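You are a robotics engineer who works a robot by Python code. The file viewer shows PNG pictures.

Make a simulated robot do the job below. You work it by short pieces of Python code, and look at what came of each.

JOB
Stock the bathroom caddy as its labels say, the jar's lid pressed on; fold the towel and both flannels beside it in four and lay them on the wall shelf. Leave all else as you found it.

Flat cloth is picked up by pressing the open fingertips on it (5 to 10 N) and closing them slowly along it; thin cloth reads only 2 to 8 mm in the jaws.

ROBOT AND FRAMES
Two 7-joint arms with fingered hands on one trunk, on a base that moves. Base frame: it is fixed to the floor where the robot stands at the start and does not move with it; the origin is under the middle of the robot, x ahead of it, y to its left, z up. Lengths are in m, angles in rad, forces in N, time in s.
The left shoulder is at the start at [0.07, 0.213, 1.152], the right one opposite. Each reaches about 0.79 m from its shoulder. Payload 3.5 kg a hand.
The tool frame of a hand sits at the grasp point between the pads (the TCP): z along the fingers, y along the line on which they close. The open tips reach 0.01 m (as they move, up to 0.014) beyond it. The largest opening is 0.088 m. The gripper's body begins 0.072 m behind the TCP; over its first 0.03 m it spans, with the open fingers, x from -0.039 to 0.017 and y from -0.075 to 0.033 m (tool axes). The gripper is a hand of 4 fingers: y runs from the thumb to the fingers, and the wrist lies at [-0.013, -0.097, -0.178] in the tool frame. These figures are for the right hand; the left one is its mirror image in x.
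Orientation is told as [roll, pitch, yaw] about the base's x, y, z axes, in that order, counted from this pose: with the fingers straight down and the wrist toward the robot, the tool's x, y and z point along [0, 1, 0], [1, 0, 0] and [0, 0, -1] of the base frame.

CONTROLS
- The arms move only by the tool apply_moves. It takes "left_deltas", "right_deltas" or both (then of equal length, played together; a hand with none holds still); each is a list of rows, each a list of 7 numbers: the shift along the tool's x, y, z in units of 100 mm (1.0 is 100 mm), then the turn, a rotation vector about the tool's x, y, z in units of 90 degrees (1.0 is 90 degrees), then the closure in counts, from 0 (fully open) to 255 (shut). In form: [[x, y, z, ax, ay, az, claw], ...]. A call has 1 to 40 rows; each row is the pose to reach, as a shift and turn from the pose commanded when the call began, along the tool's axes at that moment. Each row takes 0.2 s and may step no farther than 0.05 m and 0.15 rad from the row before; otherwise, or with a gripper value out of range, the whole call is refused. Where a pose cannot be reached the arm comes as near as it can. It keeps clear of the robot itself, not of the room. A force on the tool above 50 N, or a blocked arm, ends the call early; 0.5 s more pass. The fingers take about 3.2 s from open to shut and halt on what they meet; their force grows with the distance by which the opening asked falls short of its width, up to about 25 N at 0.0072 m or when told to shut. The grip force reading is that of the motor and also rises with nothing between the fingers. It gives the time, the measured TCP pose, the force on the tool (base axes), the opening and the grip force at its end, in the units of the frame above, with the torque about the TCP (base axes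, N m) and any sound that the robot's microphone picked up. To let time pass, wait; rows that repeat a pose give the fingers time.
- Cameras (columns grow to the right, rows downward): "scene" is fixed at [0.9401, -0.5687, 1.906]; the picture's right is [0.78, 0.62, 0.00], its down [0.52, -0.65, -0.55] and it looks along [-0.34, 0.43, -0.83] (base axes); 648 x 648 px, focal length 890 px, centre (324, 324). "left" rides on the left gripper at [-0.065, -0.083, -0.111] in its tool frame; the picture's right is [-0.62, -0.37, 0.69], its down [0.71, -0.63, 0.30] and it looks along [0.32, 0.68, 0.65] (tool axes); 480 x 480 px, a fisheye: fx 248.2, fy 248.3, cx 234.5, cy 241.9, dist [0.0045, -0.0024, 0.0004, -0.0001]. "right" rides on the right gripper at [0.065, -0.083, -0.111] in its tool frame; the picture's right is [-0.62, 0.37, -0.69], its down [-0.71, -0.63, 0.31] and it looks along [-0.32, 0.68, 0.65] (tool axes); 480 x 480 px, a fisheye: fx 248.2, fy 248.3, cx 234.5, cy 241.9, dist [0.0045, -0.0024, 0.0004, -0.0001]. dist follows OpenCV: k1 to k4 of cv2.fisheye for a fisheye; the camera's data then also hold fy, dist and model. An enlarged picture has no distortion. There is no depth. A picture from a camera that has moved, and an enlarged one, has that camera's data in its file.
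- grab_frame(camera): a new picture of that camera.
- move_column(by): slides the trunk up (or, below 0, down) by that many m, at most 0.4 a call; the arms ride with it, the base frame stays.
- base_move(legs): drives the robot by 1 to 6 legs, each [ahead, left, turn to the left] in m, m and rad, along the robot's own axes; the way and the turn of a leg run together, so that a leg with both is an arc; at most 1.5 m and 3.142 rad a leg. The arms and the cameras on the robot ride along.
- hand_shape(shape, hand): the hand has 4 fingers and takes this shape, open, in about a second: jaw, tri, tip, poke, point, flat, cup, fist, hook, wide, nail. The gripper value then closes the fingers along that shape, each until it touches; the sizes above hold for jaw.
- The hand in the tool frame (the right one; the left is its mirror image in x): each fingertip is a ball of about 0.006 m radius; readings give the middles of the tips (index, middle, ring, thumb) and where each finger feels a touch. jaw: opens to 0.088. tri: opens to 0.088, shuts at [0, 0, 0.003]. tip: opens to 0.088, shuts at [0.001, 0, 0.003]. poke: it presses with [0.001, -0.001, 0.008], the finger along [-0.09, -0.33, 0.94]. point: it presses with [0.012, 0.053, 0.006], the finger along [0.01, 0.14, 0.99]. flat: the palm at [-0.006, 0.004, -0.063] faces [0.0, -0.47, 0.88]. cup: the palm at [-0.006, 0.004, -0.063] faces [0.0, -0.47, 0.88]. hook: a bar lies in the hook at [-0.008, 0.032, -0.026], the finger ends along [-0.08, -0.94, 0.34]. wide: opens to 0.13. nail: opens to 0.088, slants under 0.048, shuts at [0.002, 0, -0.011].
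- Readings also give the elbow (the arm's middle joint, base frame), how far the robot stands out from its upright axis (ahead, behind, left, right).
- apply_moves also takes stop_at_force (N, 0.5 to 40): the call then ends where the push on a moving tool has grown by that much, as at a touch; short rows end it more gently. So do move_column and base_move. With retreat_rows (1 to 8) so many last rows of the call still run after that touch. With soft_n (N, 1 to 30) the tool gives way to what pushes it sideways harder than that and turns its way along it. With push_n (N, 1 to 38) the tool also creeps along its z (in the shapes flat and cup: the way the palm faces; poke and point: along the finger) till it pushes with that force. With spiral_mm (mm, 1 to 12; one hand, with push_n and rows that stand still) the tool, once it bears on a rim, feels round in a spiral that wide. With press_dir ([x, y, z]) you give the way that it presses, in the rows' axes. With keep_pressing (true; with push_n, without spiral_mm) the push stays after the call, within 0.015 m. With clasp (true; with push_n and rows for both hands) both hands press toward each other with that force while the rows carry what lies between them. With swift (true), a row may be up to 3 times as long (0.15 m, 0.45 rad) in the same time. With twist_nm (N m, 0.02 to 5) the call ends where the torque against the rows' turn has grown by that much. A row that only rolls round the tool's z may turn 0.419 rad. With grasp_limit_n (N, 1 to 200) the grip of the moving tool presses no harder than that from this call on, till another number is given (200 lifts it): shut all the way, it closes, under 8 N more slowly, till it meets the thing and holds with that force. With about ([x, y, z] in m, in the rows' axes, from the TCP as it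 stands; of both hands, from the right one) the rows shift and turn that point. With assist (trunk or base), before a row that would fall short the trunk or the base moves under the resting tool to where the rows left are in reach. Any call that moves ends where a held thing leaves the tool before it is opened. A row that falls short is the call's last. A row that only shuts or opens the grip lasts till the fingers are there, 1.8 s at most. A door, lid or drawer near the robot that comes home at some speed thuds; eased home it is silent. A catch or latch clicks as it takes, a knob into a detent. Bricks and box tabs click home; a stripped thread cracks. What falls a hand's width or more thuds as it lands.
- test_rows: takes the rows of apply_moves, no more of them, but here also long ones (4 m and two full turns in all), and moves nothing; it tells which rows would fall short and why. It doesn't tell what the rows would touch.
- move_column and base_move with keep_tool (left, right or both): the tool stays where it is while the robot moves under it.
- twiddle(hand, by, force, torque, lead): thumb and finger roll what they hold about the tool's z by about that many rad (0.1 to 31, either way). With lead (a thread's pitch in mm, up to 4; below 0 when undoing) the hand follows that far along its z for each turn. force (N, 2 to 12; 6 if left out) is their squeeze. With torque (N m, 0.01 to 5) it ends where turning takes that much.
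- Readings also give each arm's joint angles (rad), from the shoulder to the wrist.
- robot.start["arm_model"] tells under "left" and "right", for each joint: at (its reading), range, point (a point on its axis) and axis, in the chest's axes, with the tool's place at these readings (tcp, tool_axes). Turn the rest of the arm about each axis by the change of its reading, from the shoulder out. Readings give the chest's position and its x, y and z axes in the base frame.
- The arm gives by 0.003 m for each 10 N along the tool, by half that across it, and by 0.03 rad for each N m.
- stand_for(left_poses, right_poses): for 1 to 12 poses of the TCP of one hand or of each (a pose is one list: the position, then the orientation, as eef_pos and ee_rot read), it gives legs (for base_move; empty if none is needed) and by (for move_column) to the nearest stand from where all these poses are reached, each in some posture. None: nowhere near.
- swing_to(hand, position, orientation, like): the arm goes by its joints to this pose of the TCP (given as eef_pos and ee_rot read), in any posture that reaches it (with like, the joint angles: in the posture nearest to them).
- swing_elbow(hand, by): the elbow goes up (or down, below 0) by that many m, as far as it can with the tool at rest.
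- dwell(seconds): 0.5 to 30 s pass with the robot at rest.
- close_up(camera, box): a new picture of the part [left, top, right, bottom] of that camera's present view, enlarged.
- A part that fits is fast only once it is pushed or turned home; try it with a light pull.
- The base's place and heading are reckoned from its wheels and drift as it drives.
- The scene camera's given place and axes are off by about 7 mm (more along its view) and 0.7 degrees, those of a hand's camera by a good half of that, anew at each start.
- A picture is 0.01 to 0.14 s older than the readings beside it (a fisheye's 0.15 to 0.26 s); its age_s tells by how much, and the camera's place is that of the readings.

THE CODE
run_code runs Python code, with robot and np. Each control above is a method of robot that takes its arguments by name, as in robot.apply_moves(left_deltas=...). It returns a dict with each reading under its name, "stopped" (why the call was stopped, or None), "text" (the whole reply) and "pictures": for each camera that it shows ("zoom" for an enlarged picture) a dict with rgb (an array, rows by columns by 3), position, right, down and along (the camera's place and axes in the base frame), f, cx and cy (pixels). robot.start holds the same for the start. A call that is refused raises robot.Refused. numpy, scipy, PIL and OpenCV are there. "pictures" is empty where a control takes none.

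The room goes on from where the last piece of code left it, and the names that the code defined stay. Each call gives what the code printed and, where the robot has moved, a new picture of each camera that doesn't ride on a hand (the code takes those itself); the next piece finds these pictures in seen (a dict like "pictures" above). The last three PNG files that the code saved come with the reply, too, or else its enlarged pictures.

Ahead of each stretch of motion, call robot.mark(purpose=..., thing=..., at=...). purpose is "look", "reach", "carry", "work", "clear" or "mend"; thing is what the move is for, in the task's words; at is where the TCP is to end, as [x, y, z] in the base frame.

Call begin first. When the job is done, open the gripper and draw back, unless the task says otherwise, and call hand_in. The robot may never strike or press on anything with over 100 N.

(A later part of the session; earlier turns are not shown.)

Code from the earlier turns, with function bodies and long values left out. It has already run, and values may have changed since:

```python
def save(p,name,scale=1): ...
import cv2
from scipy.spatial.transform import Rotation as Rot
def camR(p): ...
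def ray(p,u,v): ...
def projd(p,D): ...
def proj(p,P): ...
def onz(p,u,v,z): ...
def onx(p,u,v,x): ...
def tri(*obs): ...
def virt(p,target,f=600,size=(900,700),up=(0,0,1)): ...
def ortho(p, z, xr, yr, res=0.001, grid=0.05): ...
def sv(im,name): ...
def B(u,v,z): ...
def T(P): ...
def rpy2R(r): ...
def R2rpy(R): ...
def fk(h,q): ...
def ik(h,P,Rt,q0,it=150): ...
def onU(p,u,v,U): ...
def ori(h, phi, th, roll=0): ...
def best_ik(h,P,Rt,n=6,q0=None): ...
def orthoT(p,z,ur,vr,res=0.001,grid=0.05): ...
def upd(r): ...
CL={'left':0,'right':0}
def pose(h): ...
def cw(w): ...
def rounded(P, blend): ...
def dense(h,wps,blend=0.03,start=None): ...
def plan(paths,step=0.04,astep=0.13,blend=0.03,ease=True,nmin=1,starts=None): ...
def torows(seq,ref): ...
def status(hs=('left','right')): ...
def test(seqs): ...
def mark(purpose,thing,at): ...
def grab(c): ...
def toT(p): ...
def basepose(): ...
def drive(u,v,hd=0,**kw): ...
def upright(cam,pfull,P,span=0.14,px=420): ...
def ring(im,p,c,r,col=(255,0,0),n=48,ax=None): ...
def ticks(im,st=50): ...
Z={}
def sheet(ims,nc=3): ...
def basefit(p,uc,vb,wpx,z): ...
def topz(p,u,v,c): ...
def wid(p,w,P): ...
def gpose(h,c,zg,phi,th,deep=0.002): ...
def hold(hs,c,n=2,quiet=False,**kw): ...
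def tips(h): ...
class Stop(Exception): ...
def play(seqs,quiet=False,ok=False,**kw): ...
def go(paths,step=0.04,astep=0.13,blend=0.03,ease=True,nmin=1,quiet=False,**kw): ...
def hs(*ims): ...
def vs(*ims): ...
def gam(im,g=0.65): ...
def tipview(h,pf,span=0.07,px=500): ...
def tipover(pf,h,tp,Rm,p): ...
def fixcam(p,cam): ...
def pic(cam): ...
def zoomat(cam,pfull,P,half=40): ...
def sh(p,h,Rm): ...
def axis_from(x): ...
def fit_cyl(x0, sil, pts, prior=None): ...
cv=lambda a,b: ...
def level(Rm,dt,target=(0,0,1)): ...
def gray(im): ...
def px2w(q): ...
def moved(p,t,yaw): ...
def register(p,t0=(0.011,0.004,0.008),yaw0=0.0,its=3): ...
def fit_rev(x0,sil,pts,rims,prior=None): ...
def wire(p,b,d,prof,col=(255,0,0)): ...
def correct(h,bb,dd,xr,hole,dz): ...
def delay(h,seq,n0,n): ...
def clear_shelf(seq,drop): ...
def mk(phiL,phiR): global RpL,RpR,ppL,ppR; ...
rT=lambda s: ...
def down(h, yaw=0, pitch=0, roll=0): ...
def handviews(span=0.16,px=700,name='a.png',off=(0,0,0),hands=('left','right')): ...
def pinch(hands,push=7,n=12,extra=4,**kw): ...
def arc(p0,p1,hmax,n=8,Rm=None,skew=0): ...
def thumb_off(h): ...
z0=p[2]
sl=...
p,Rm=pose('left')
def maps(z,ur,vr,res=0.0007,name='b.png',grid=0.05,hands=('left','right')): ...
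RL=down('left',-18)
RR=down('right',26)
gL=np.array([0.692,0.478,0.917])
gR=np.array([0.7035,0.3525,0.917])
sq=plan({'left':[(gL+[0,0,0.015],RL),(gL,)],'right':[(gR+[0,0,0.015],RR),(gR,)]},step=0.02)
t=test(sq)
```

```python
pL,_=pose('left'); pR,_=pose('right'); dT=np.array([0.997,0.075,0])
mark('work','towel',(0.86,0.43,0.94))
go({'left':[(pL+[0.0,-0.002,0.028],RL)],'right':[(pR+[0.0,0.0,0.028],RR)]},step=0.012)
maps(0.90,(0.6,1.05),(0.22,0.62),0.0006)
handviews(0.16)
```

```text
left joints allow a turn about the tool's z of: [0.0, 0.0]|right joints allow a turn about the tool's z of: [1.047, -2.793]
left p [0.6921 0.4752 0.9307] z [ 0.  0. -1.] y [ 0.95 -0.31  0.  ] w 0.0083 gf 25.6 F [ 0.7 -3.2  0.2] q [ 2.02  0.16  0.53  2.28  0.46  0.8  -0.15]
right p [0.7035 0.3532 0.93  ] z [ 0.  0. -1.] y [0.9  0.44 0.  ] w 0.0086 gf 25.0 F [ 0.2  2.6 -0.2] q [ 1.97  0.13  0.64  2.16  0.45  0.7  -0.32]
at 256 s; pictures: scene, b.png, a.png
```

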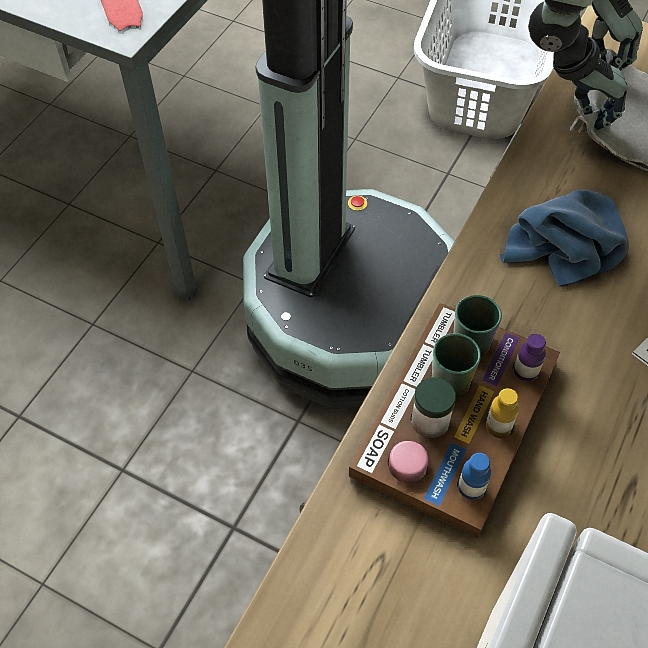

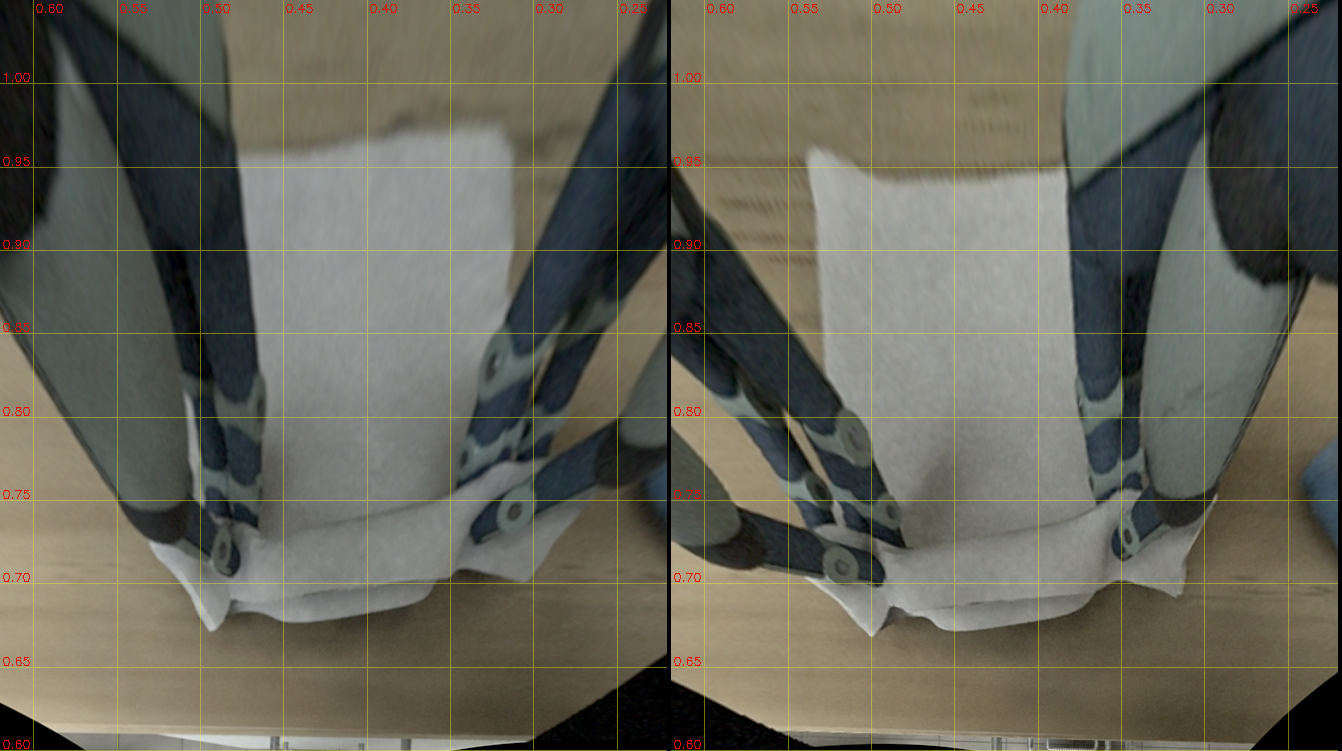

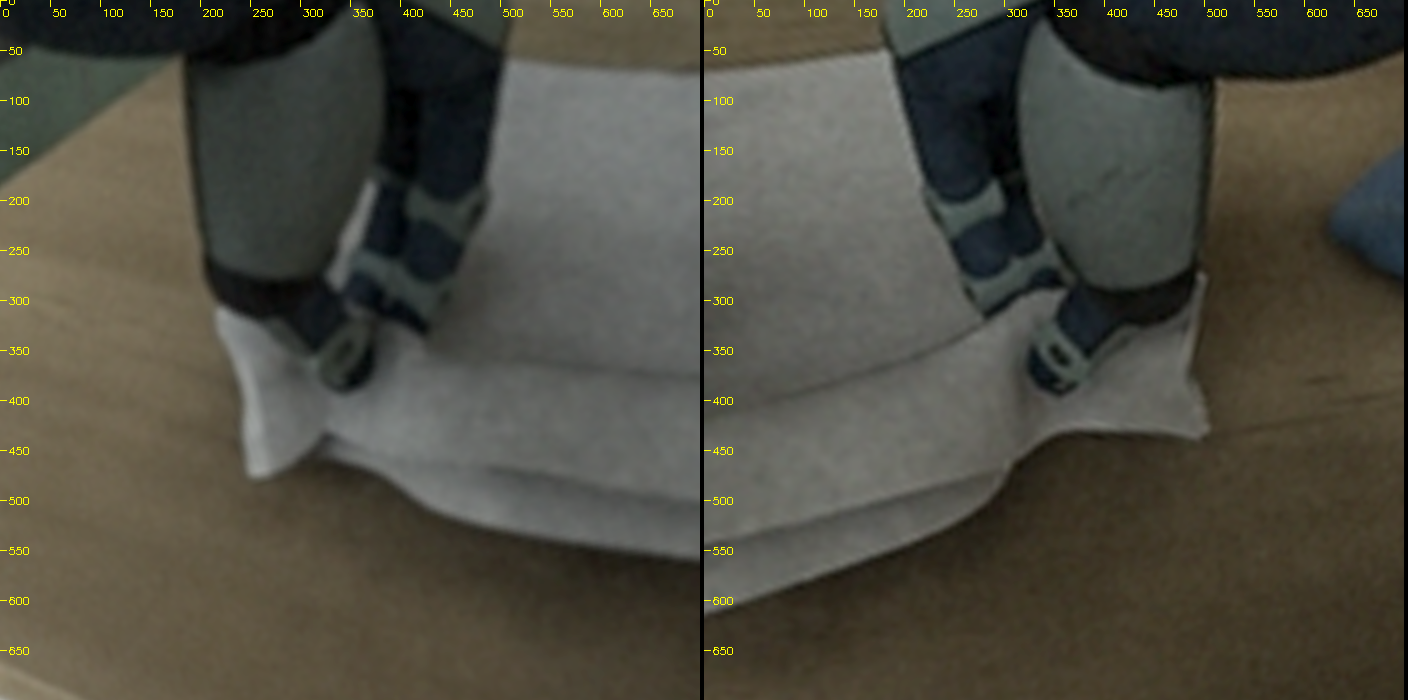

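```python
pL,_=pose('left'); pR,_=pose('right')
eL=np.array([0.869,0.485,0.942]); eR=np.array([0.881,0.369,0.942])
sq=plan({'left':arc(pL-[0,0.002,0],eL,0.048,Rm=RL),'right':arc(pR+[0,0.002,0],eR,0.048,Rm=RR)},step=0.016); t=test(sq)
if 'every row' in t['text']:
    play(sq); handviews(0.22); maps(0.905,(0.72,1.02),(0.25,0.6),0.0005,grid=0.02)
```

```text
16 rows: every row is in reach
left fingertips at the last pose, as now bent (base frame): [[0.776, 0.634, 0.937], [0.776, 0.647, 0.937], [0.772, 0.661, 0.94], [0.76, 0.639, 0.94]]
right fingertips at the last pose, as now bent (base frame): [[0.806, 0.534, 0.938], [0.81, 0.524, 0.939], [0.816, 0.511, 0.941], [0.793, 0.525, 0.941]]
left joints allow a turn about the tool's z of: [1.745, -1.222]|right joints allow a turn about the tool's z of: [1.222, -1.396]
left p [0.869  0.4857 0.9396] z [-0.  0. -1.] y [ 0.95 -0.31 -0.  ] w 0.0048 gf 24.6 F [ 0.4  0.  -0.1] q [ 1.96  0.19  0.49  1.62  0.27  0.24 -0.46]
right p [0.8813 0.3686 0.9409] z [ 0.  0. -1.] y [0.9  0.44 0.  ] w 0.0086 gf 25.0 F [ 0.3 -0.1  0.2] q [ 1.86  0.07  0.64  1.43  0.32  0.14 -0.58]
at 260 s; pictures: scene, a.png, b.png
```

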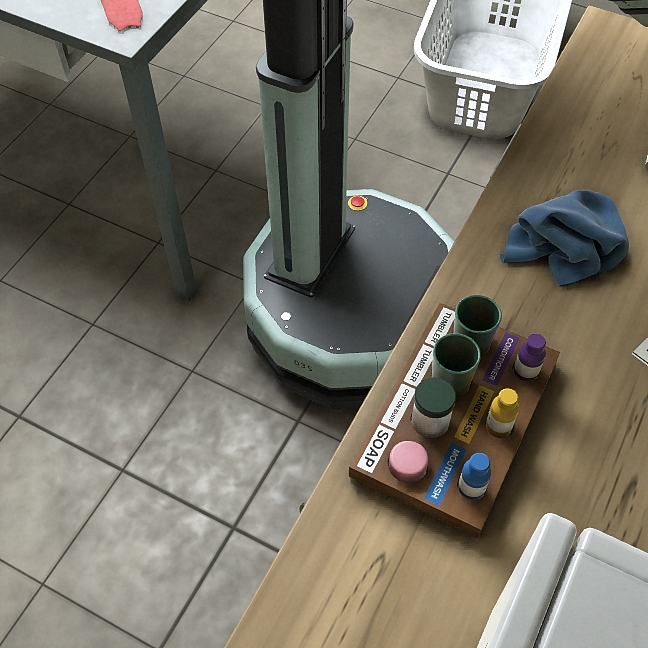

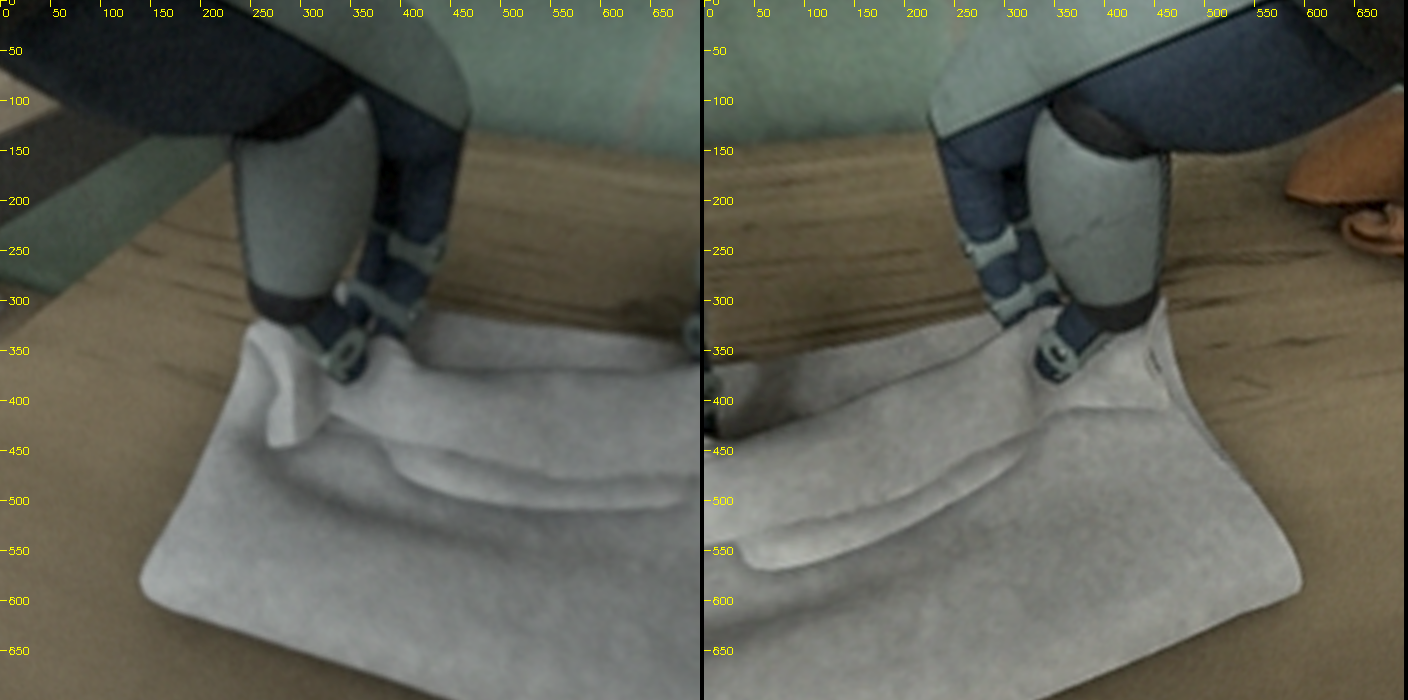

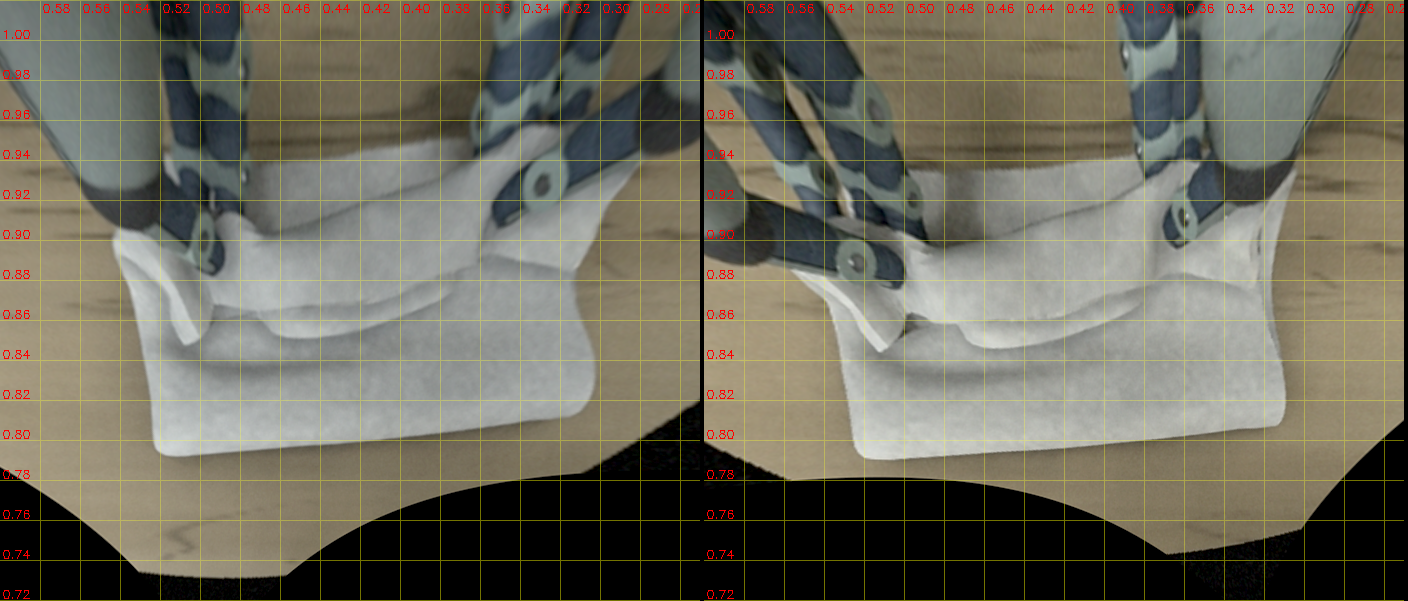

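```python
pL,_=pose('left'); pR,_=pose('right'); mark('clear','towel',(0.90,0.43,0.99))
sq=plan({h:[(p_+dT*0.02+[0,0,0.0],R_,cw(0.035)),(p_+dT*0.05+[0,0,0.008],R_,cw(0.05)),(p_+dT*0.045+[0,0,0.045],R_)] for h,p_,R_ in (('left',pL,RL),('right',pR,RR))},step=0.007,blend=0.01)
sq={h:[(pose(h)[0],pose(h)[1],cw(0.012))]*2+s for h,s in sq.items()}
for h in sq: sq[h]=[(a,b,min(c,cw(0.012))) for a,b,c in sq[h]]
play(sq); handviews(0.25,off=(-0.03,0,-0.06)); maps(0.91,(0.75,1.03),(0.25,0.6),0.0005,grid=0.02)
```

```text
left joints allow a turn about the tool's z of: [1.396, -1.047]|right joints allow a turn about the tool's z of: [1.047, -1.047]
left p [0.9137 0.4895 0.9845] z [-0.  0. -1.] y [ 0.95 -0.31 -0.  ] w 0.0483 gf 0.1 F [ 0.6 -0.  -0.2] q [ 2.    0.19  0.52  1.46  0.3   0.05 -0.5 ]
right p [0.9265 0.3714 0.9852] z [-0. -0. -1.] y [ 0.9   0.44 -0.  ] w 0.0496 gf 0.1 F [ 0.2 -0.2  0.2] q [ 1.9   0.03  0.64  1.23  0.35 -0.07 -0.6 ]
at 264 s; pictures: scene, a.png, b.png
```

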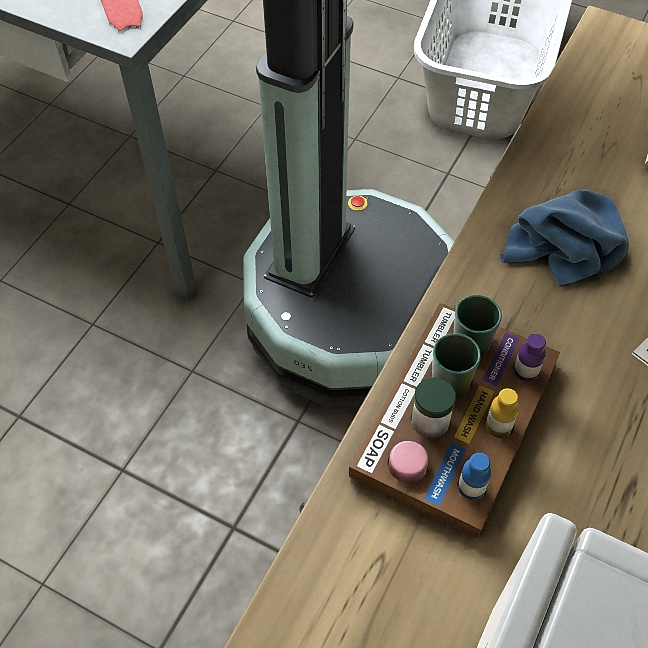

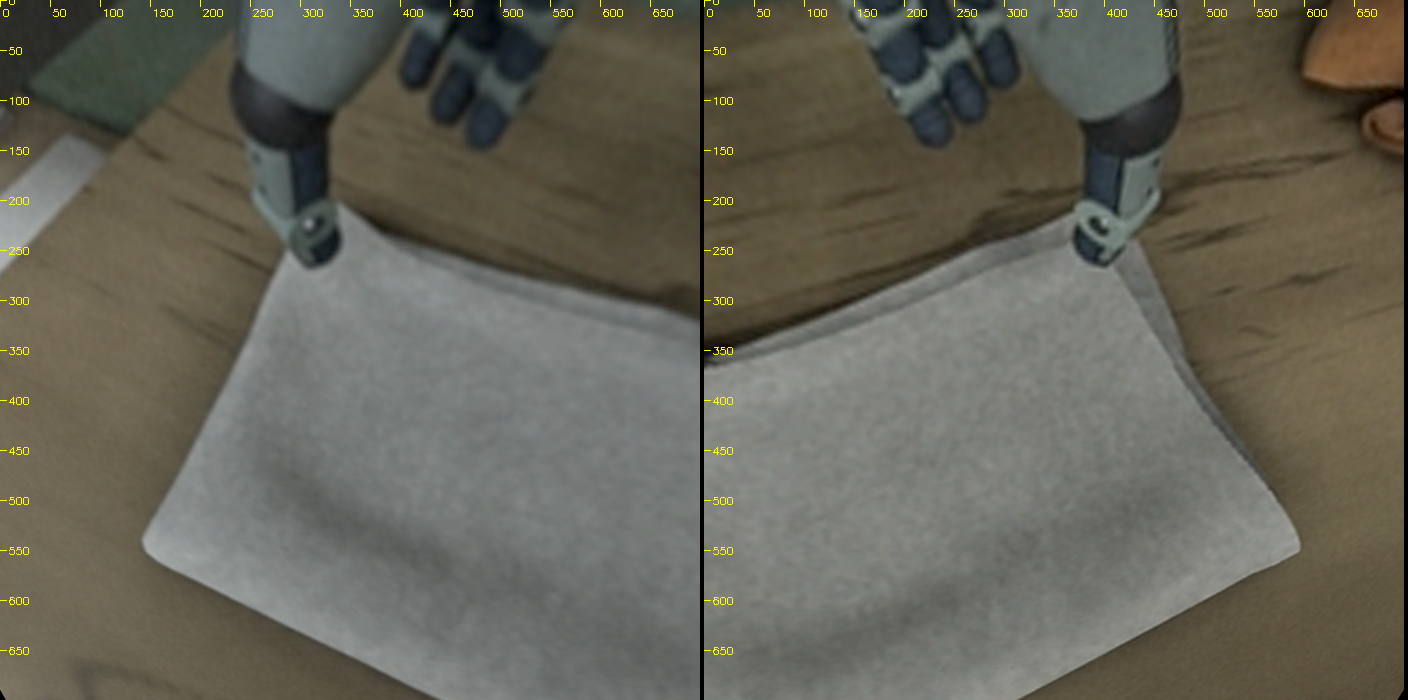

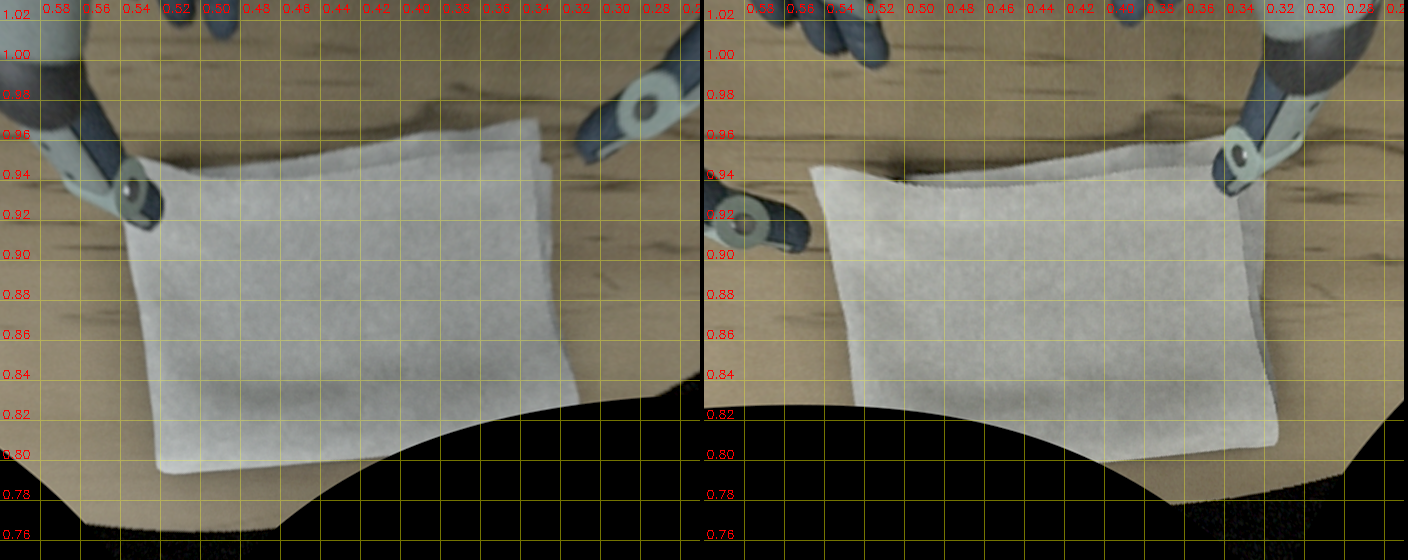

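```python
status()
```

```text
left p [0.9137 0.4895 0.9845] z [-0.  0. -1.] y [ 0.95 -0.31 -0.  ] w 0.0483 gf 0.1 F [ 0.6 -0.  -0.2] q [ 2.    0.19  0.52  1.46  0.3   0.05 -0.5 ]
right p [0.9265 0.3714 0.9852] z [-0. -0. -1.] y [ 0.9   0.44 -0.  ] w 0.0496 gf 0.1 F [ 0.2 -0.2  0.2] q [ 1.9   0.03  0.64  1.23  0.35 -0.07 -0.6 ]
at 264 s; pictures: none, as the robot has not moved
```

```python
ps=pic('scene'); pl=pic('left'); pr=pic('right')
sv(ps['rgb'],'a.png'); sv(hs(pl['rgb'],pr['rgb']),'b.png')
```

```text
at 264 s; pictures: a.png, b.png
```

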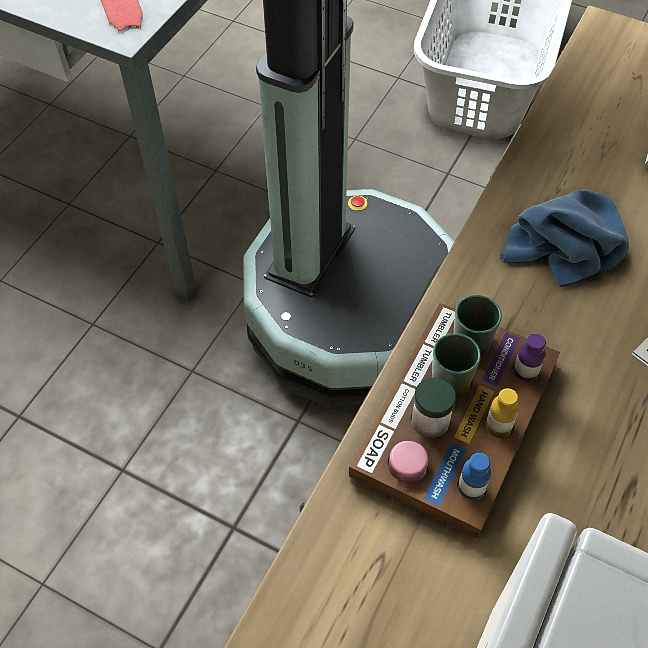

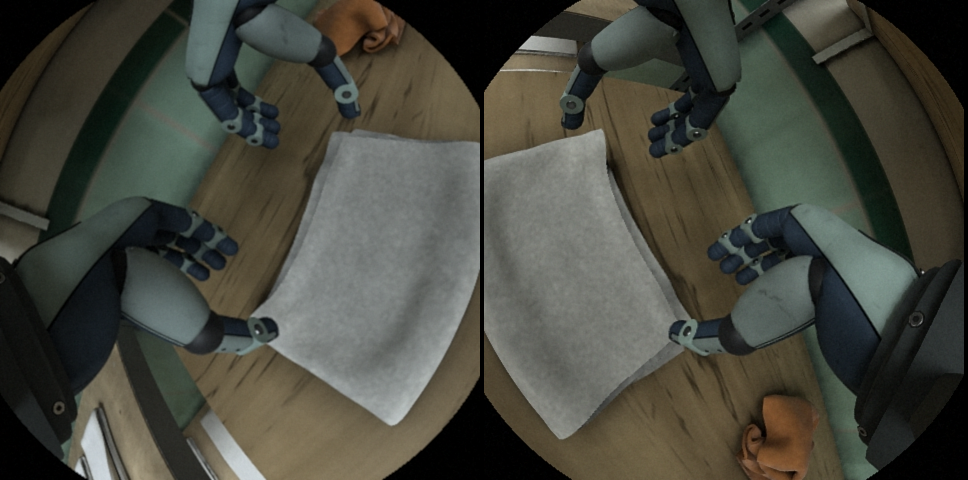

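```python
maps(0.905,(0.72,1.02),(0.25,0.60),res=0.0006,name='a.png')
def Ry(a): return Rot.from_euler('y',-a,degrees=True).as_matrix()
def Rz(a): return Rot.from_euler('z',a,degrees=True).as_matrix()
Vc=0.42
for U,z,pit in [(1.10,1.36,45),(1.12,1.36,55),(1.14,1.36,65),(1.16,1.36,65),(0.98,1.23,15),(1.0,1.23,15),(1.02,1.23,20),(1.04,1.23,25)]:
    seq=plan({'left':[((0.82,Vc+0.065,1.0),Ry(15)@down('left',-19)),((0.82,Vc+0.065,1.37),Ry(25)@down('left',-19)),((U,Vc+0.065,z),Ry(pit)@down('left',-19))],
              'right':[((0.82,Vc-0.065,1.0),Ry(15)@down('right',19)),((0.82,Vc-0.065,1.37),Ry(25)@down('right',19)),((U,Vc-0.065,z),Ry(pit)@down('right',19))]})
    print(U,z,pit); t=test(seq)
```

```text
1.1 1.36 45
21 rows: every row is in reach
left fingertips at the last pose, as now bent (base frame): [[1.014, 0.67, 1.379], [1.015, 0.683, 1.382], [1.014, 0.697, 1.388], [0.968, 0.687, 1.339]]
right fingertips at the last pose, as now bent (base frame): [[1.033, 0.572, 1.377], [1.039, 0.56, 1.381], [1.042, 0.547, 1.387], [0.998, 0.539, 1.338]]
1.12 1.36 55
21 rows: every row is in reach
left fingertips at the last pose, as now bent (base frame): [[1.03, 0.673, 1.383], [1.031, 0.686, 1.386], [1.029, 0.7, 1.393], [0.992, 0.691, 1.336]]
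right fingertips at the last pose, as now bent (base frame): [[1.05, 0.575, 1.38], [1.055, 0.563, 1.385], [1.057, 0.549, 1.391], [1.022, 0.544, 1.335]]
1.14 1.36 65
22 rows: right hand would fall short: row 22 (row 22: the arm is stretched; short by 0.013 m and 0.017 rad; no clear posture reaches the last pose from here; it does with the base 0.1 m ahead and 0.0 to the left; with assist the robot looks for a place from which the rows are in reach)
left fingertips at the last pose, as now bent (base frame): [[1.046, 0.675, 1.386], [1.046, 0.689, 1.389], [1.042, 0.702, 1.396], [1.016, 0.696, 1.333]]
right fingertips at the last pose, as now bent (base frame): [[1.066, 0.578, 1.383], [1.07, 0.565, 1.388], [1.071, 0.552, 1.394], [1.046, 0.548, 1.333]]
1.16 1.36 65
22 rows: left hand would fall short: row 21, 22 (row 21: the arm is stretched; short by 0.007 m and 0.017 rad; no clear posture reaches the last pose from here; it does with the base 0.1 m ahead and 0.0 to the left; with assist the robot looks for a place from which the rows are in reach)
right hand would fall short: row 21, 22 (row 21: the arm is stretched; short by 0.023 m and 0.052 rad; no clear posture reaches the last pose from here; it does with the base 0.1 m ahead and 0.0 to the left; with assist the robot looks for a place from which the rows are in reach)
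left fingertips at the last pose, as now bent (base frame): [[1.065, 0.679, 1.386], [1.066, 0.693, 1.389], [1.062, 0.706, 1.396], [1.036, 0.699, 1.333]]
right fingertips at the last pose, as now bent (base frame): [[1.085, 0.581, 1.383], [1.09, 0.569, 1.388], [1.091, 0.556, 1.394], [1.066, 0.552, 1.333]]
0.98 1.23 15
19 rows: every row is in reach
left fingertips at the last pose, as now bent (base frame): [[0.902, 0.649, 1.235], [0.904, 0.663, 1.236], [0.906, 0.677, 1.241], [0.842, 0.663, 1.221]]
right fingertips at the last pose, as now bent (base frame): [[0.92, 0.55, 1.234], [0.928, 0.539, 1.235], [0.933, 0.526, 1.24], [0.872, 0.515, 1.22]]
1.0 1.23 15
19 rows: every row is in reach
left fingertips at the last pose, as now bent (base frame): [[0.922, 0.653, 1.235], [0.924, 0.666, 1.236], [0.926, 0.681, 1.241], [0.862, 0.667, 1.221]]
right fingertips at the last pose, as now bent (base frame): [[0.94, 0.554, 1.234], [0.947, 0.542, 1.235], [0.953, 0.53, 1.24], [0.891, 0.519, 1.22]]
1.02 1.23 20
20 rows: every row is in reach
left fingertips at the last pose, as now bent (base frame): [[0.941, 0.656, 1.238], [0.943, 0.67, 1.239], [0.944, 0.684, 1.244], [0.882, 0.671, 1.219]]
right fingertips at the last pose, as now bent (base frame): [[0.959, 0.558, 1.236], [0.967, 0.546, 1.238], [0.972, 0.534, 1.243], [0.912, 0.523, 1.218]]
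1.04 1.23 25
20 rows: every row is in reach
left fingertips at the last pose, as now bent (base frame): [[0.96, 0.66, 1.24], [0.962, 0.673, 1.241], [0.963, 0.688, 1.247], [0.903, 0.675, 1.217]]
right fingertips at the last pose, as now bent (base frame): [[0.978, 0.561, 1.238], [0.985, 0.55, 1.241], [0.99, 0.537, 1.246], [0.933, 0.527, 1.216]]
at 264 s; pictures: scene, a.png
```

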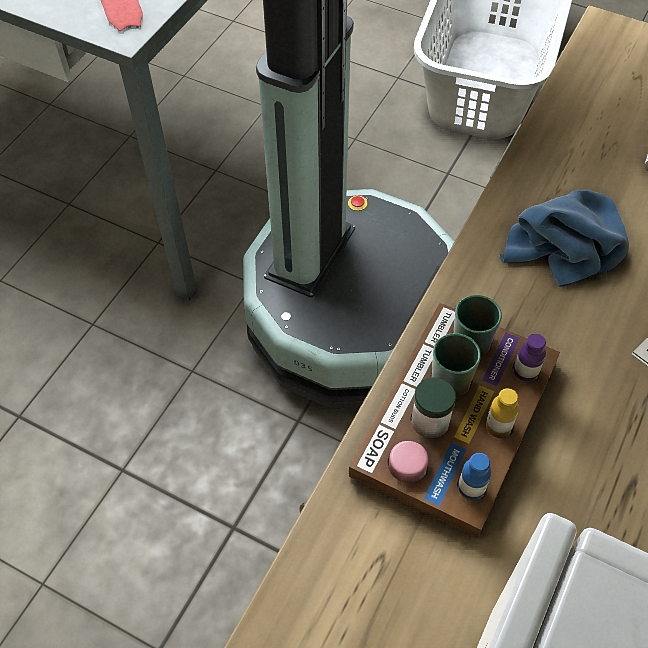

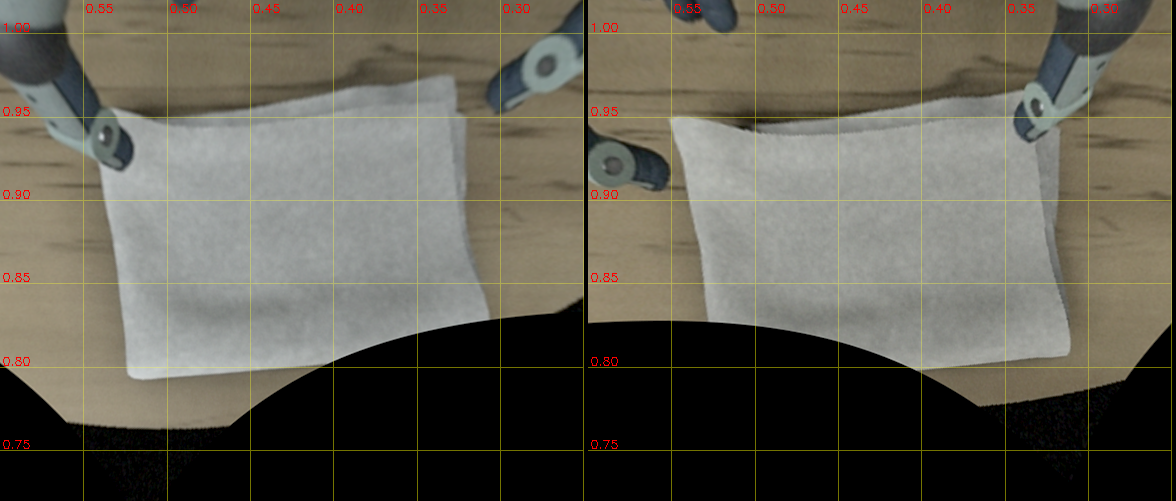

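```python
ya=3.8; nn=np.array([np.cos(np.radians(ya)),np.sin(np.radians(ya)),0]); tt=np.array([-nn[1],nn[0],0])
Cs=np.array([0.800,0.4175,0])
G={'left':Cs+0.066*tt+0.017*nn,'right':Cs-0.066*tt+0.017*nn}
YW={'left':-19,'right':19}
RG={h:Rz(ya)@Ry(15)@down(h,YW[h]) for h in G}
mark('reach','towel',(*G['right'][:2],0.906))
seq=plan({h:[(G[h]+[0.01,0,0.975],RG[h],cw(0.054)),(G[h]+[0,0,0.945],RG[h],cw(0.054))] for h in G})
t=test(seq)
if 'every row' in t['text']:
    play(seq)
    print(tips('left'),tips('right'))
    handviews(0.2,600,'a.png'); maps(0.905,(0.72,1.02),(0.25,0.60),res=0.0006,name='b.png')
```

```text
6 rows: every row is in reach
left fingertips at the last pose, as now bent (base frame): [[0.739, 0.62, 0.95], [0.74, 0.634, 0.95], [0.741, 0.649, 0.955], [0.678, 0.631, 0.935]]
right fingertips at the last pose, as now bent (base frame): [[0.763, 0.52, 0.949], [0.772, 0.509, 0.95], [0.778, 0.497, 0.955], [0.717, 0.482, 0.935]]
left joints allow a turn about the tool's z of: [2.967, -1.222]|right joints allow a turn about the tool's z of: [1.222, -3.84]
left p [0.8125 0.485  0.9449] z [ 0.26  0.02 -0.97] y [ 0.93 -0.27  0.24] w 0.0518 gf 0.1 F [ 0.9  0.4 -0.3] q [ 1.98  0.19  0.48  2.    0.31  0.85 -0.36]
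right p [0.8206 0.3527 0.9455] z [ 0.26  0.01 -0.97] y [0.89 0.38 0.24] w 0.0554 gf 0.0 F [ 0.  -0.3 -0.6] q [ 1.92  0.13  0.59  1.88  0.3   0.77 -0.5 ]
[[0.843  0.4716 0.9493]
 [0.8466 0.4854 0.9489]
 [0.8495 0.4986 0.9553]
 [0.7822 0.4941 0.9352]] [[0.8479 0.3695 0.9494]
 [0.8538 0.357  0.9491]
 [0.8587 0.3441 0.9551]
 [0.7928 0.3391 0.9341]]
at 266 s; pictures: scene, a.png, b.png
```

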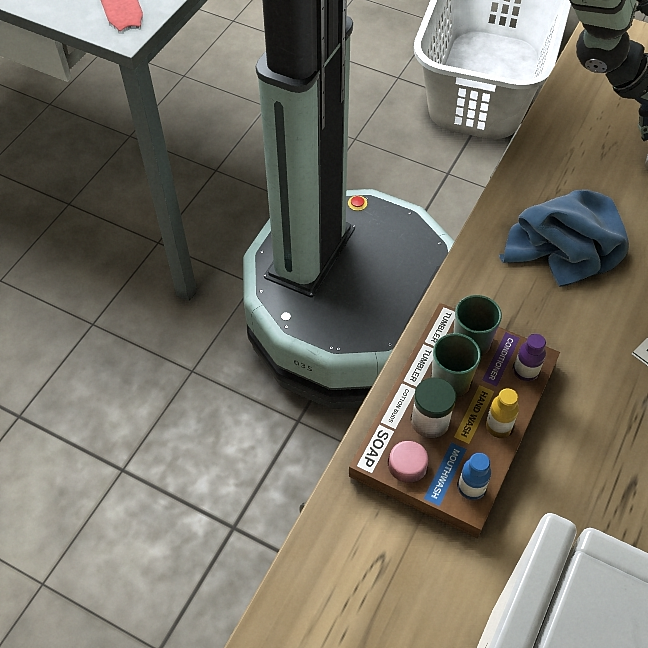

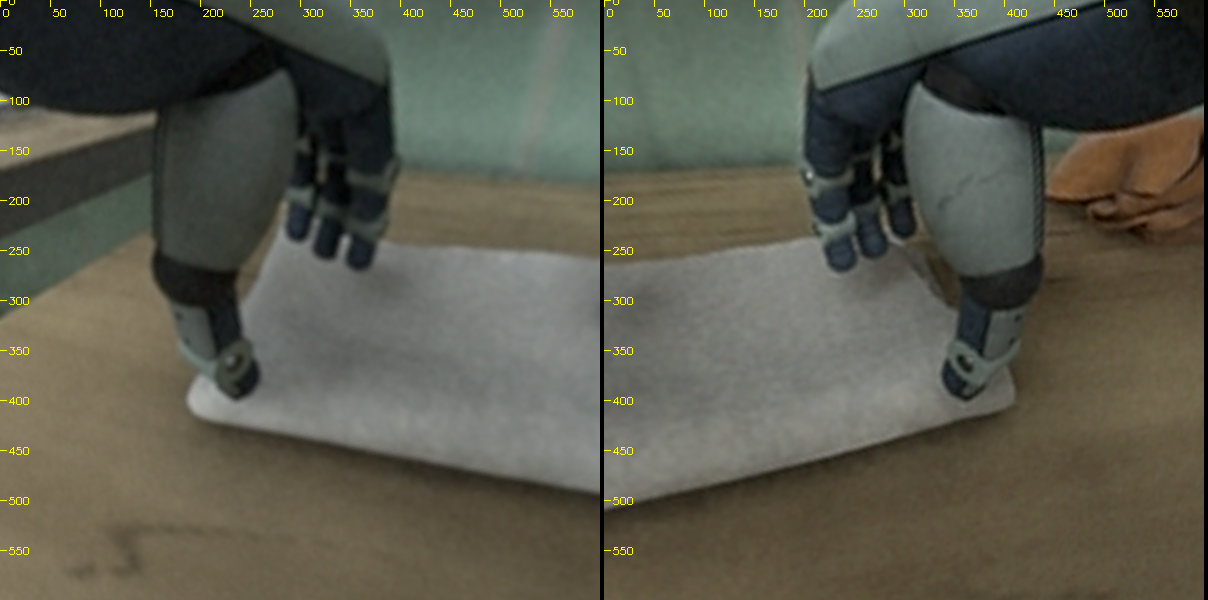

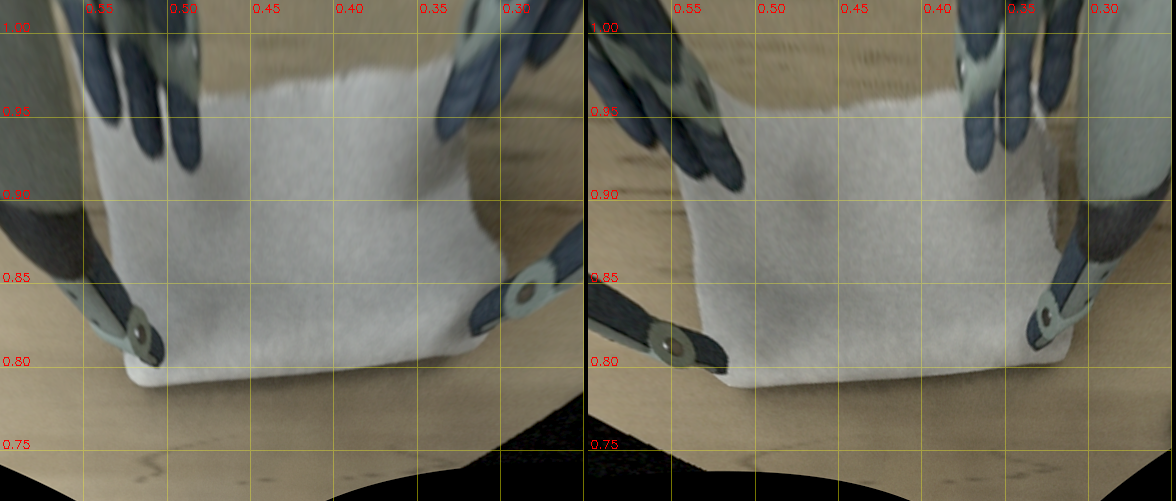

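```python
mark('reach','towel',(*G['right'][:2],0.906))
go({h:[(G[h]+[0,0,0.914],RG[h],CL[h])] for h in G},step=0.015)
r=hold(['left','right'],dict(CL),6,push_n=6)
for h in G: print(h,tips(h),r.get(h+'_touch'))
print([l for l in r['text'].split('\n') if 'touch' in l])
handviews(0.16,600,'a.png')
```

```text
left joints allow a turn about the tool's z of: [3.142, -1.396]|right joints allow a turn about the tool's z of: [1.222, -3.665]
left p [0.8124 0.484  0.9138] z [ 0.26  0.02 -0.96] y [ 0.93 -0.26  0.25] w 0.0518 gf 0.2 F [ 0.9  0.3 -0.1] q [ 1.88  0.15  0.45  1.93  0.27  0.9  -0.38]
right p [0.8219 0.3526 0.9139] z [ 0.25  0.02 -0.97] y [0.89 0.38 0.24] w 0.0554 gf 0.1 F [ 0.  -0.4 -0.7] q [ 1.84  0.1   0.54  1.82  0.21  0.79 -0.54]
left p [0.8149 0.4839 0.9096] z [ 0.26  0.02 -0.97] y [ 0.93 -0.26  0.25] w 0.055 gf 0.0 F [0.3 0.3 7.6] q [ 1.87  0.15  0.44  1.9   0.25  0.88 -0.39]
right p [0.8231 0.3536 0.9096] z [ 0.25  0.02 -0.97] y [0.89 0.38 0.24] w 0.0547 gf 0.1 F [-0.5 -0.2  6.1] q [ 1.82  0.1   0.54  1.79  0.2   0.78 -0.55]
left [[0.8455 0.4708 0.9141]
 [0.8489 0.4847 0.9138]
 [0.8517 0.4979 0.9202]
 [0.7848 0.493  0.8986]] [None, None, None, [-0.0036, -0.0367, 0.01]]
right [[0.8504 0.3704 0.9135]
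 [0.8563 0.3579 0.913 ]
 [0.8613 0.3449 0.9188]
 [0.7953 0.3402 0.8982]] [None, None, None, [0.0033, -0.0385, 0.0106]]
['left_touch: [-, -, -, [-0.0036, -0.0367, 0.01]]', 'right_touch: [-, -, -, [0.0033, -0.0385, 0.0106]]']
at 269 s; pictures: scene, a.png
```

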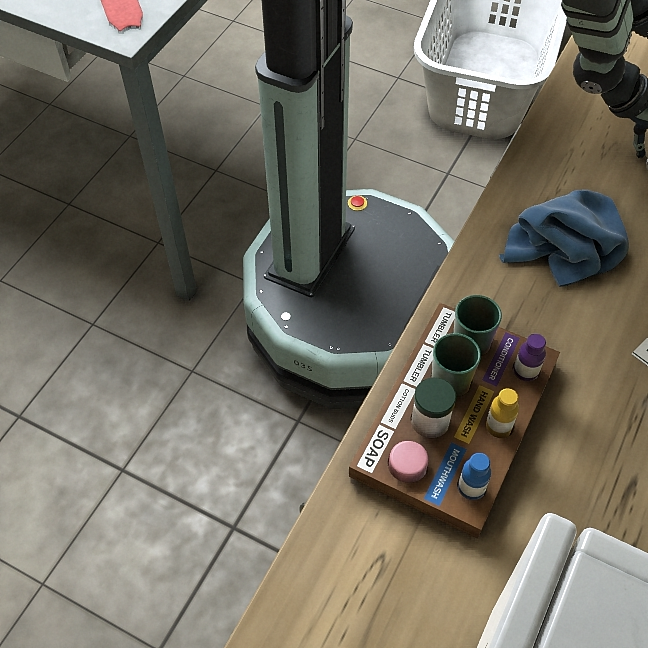

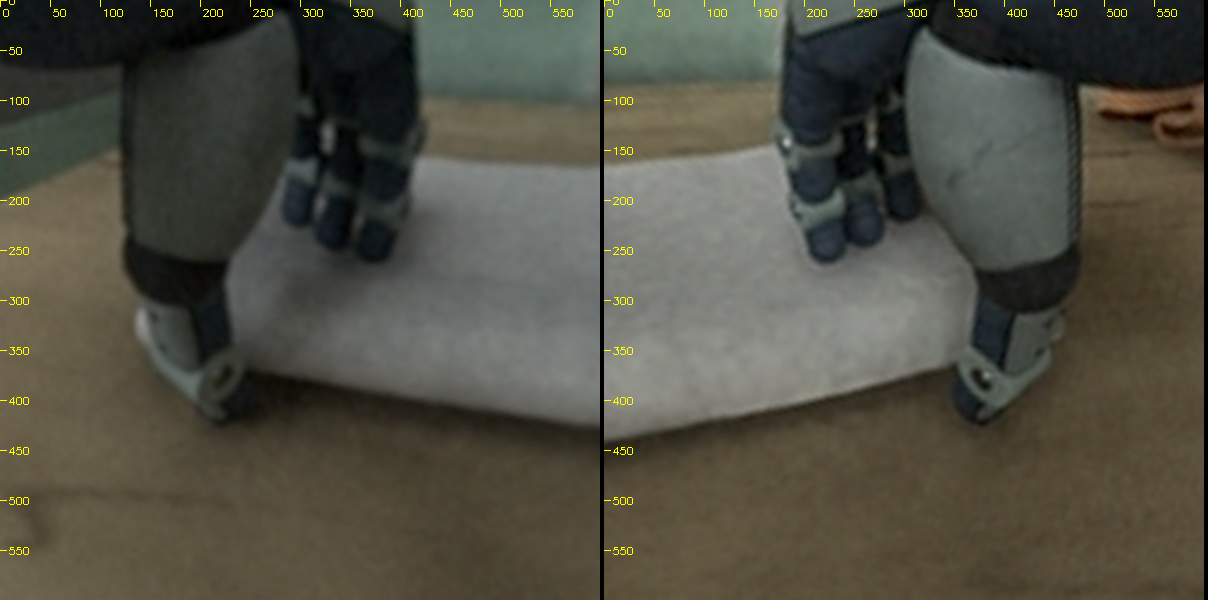

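```python
mark('reach','towel',(*(G['right']+0.008*nn)[:2],0.905))
a={}
for h in G:
    Rm=pose(h)[1]; rows=[]
    cs=list(np.linspace(CL[h],255,13)[1:])+[255]*4
    for i,c in enumerate(cs):
        f=min(1,(i+1)/9); d=Rm.T@(f*(0.006*nn+np.array([0,0,-0.0042])))
        rows.append([*(d*10),0,0,0,int(round(c))])
    a[h+'_deltas']=[[float(x) for x in r[:6]]+[r[6]] for r in rows]
r=upd(robot.apply_moves(**a)); print(r['stopped'])
for h in G: CL[h]=255; print(h,tips(h),r.get(h+'_touch'))
status()
handviews(0.16,600,'a.png'); maps(0.905,(0.72,1.02),(0.25,0.60),res=0.0006,name='b.png')
```

```text
None
left [[0.8347 0.4769 0.9063]
 [0.8377 0.4872 0.9072]
 [0.8368 0.5019 0.9096]
 [0.8173 0.4824 0.9048]] None
right [[0.842  0.3622 0.9068]
 [0.8447 0.3525 0.9089]
 [0.8459 0.3382 0.9106]
 [0.8251 0.3561 0.9049]] None
left p [0.8211 0.4813 0.9064] z [ 0.27  0.01 -0.96] y [ 0.93 -0.26  0.26] w 0.0128 gf 25.1 F [ 1.2 -4.6  8.1] q [ 1.85  0.14  0.43  1.87  0.21  0.88 -0.4 ]
right p [0.8293 0.3564 0.9066] z [ 0.26  0.03 -0.97] y [0.89 0.39 0.25] w 0.0122 gf 25.1 F [-1.3  4.8  7.1] q [ 1.8   0.09  0.52  1.76  0.17  0.77 -0.56]
at 275 s; pictures: scene, a.png, b.png
```

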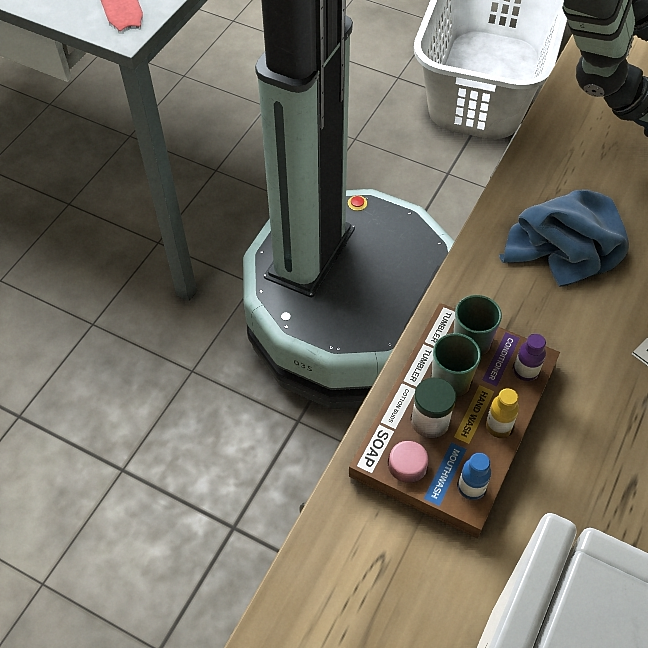

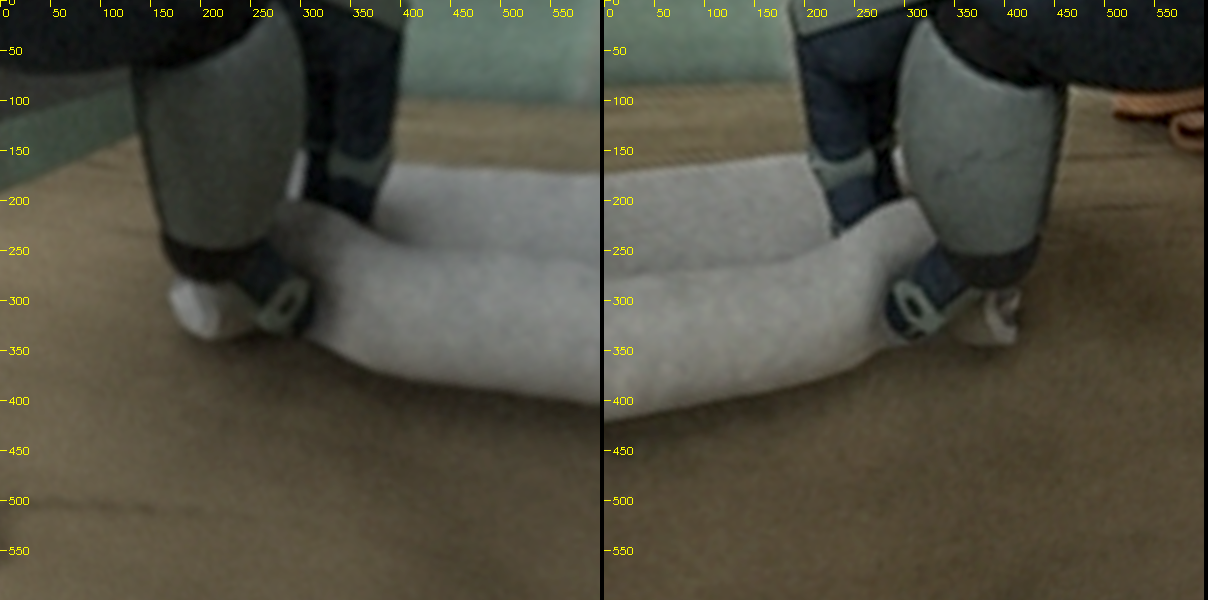

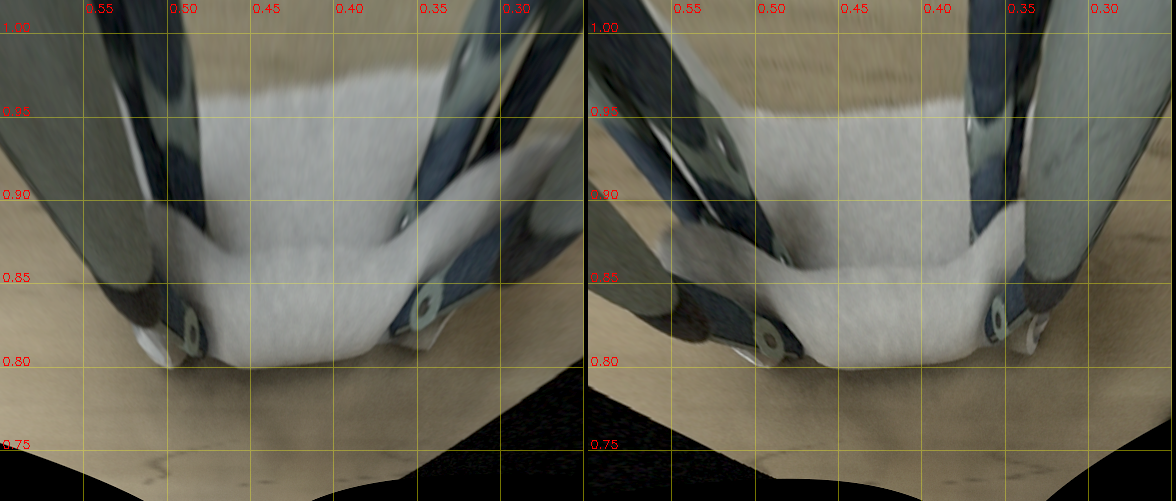

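```python
Gc={h:pose(h)[0]*[1,1,0] for h in G}
mid=(Gc['left']+Gc['right'])/2; half=np.linalg.norm(Gc['left']-Gc['right'])/2; print(mid,half)
SG={'left':1,'right':-1}
mark('carry','towel',(0.985,0.355,1.228))
seq=plan({h:[(mid+SG[h]*(half-0.0005)*tt+[0,0,0.925],RG[h],255),(mid+SG[h]*(half-0.001)*tt+0.012*nn+[0,0,0.99],RG[h],255)] for h in G},step=0.02)
play(seq)
handviews(0.26,600,'a.png',off=(0.02,0,-0.04))
sv(hs(gam(Z['left']['rgb']),gam(Z['right']['rgb'])),'b.png')
```

```text
[0.8252 0.4189 0.    ] 0.06258819776922807
left joints allow a turn about the tool's z of: [3.316, -1.222]|right joints allow a turn about the tool's z of: [1.047, -3.84]
left p [0.8343 0.4835 0.9852] z [ 0.25  0.02 -0.97] y [ 0.93 -0.26  0.24] w 0.0115 gf 25.1 F [ 1.1 -0.8 -0.1] q [ 2.09  0.19  0.5   1.98  0.37  0.72 -0.32]
right p [0.8419 0.3564 0.9855] z [ 0.25  0.01 -0.97] y [0.89 0.39 0.24] w 0.0058 gf 24.9 F [-0.3  1.1 -1. ] q [ 2.02  0.13  0.62  1.86  0.35  0.64 -0.46]
at 277 s; pictures: scene, a.png, b.png
```

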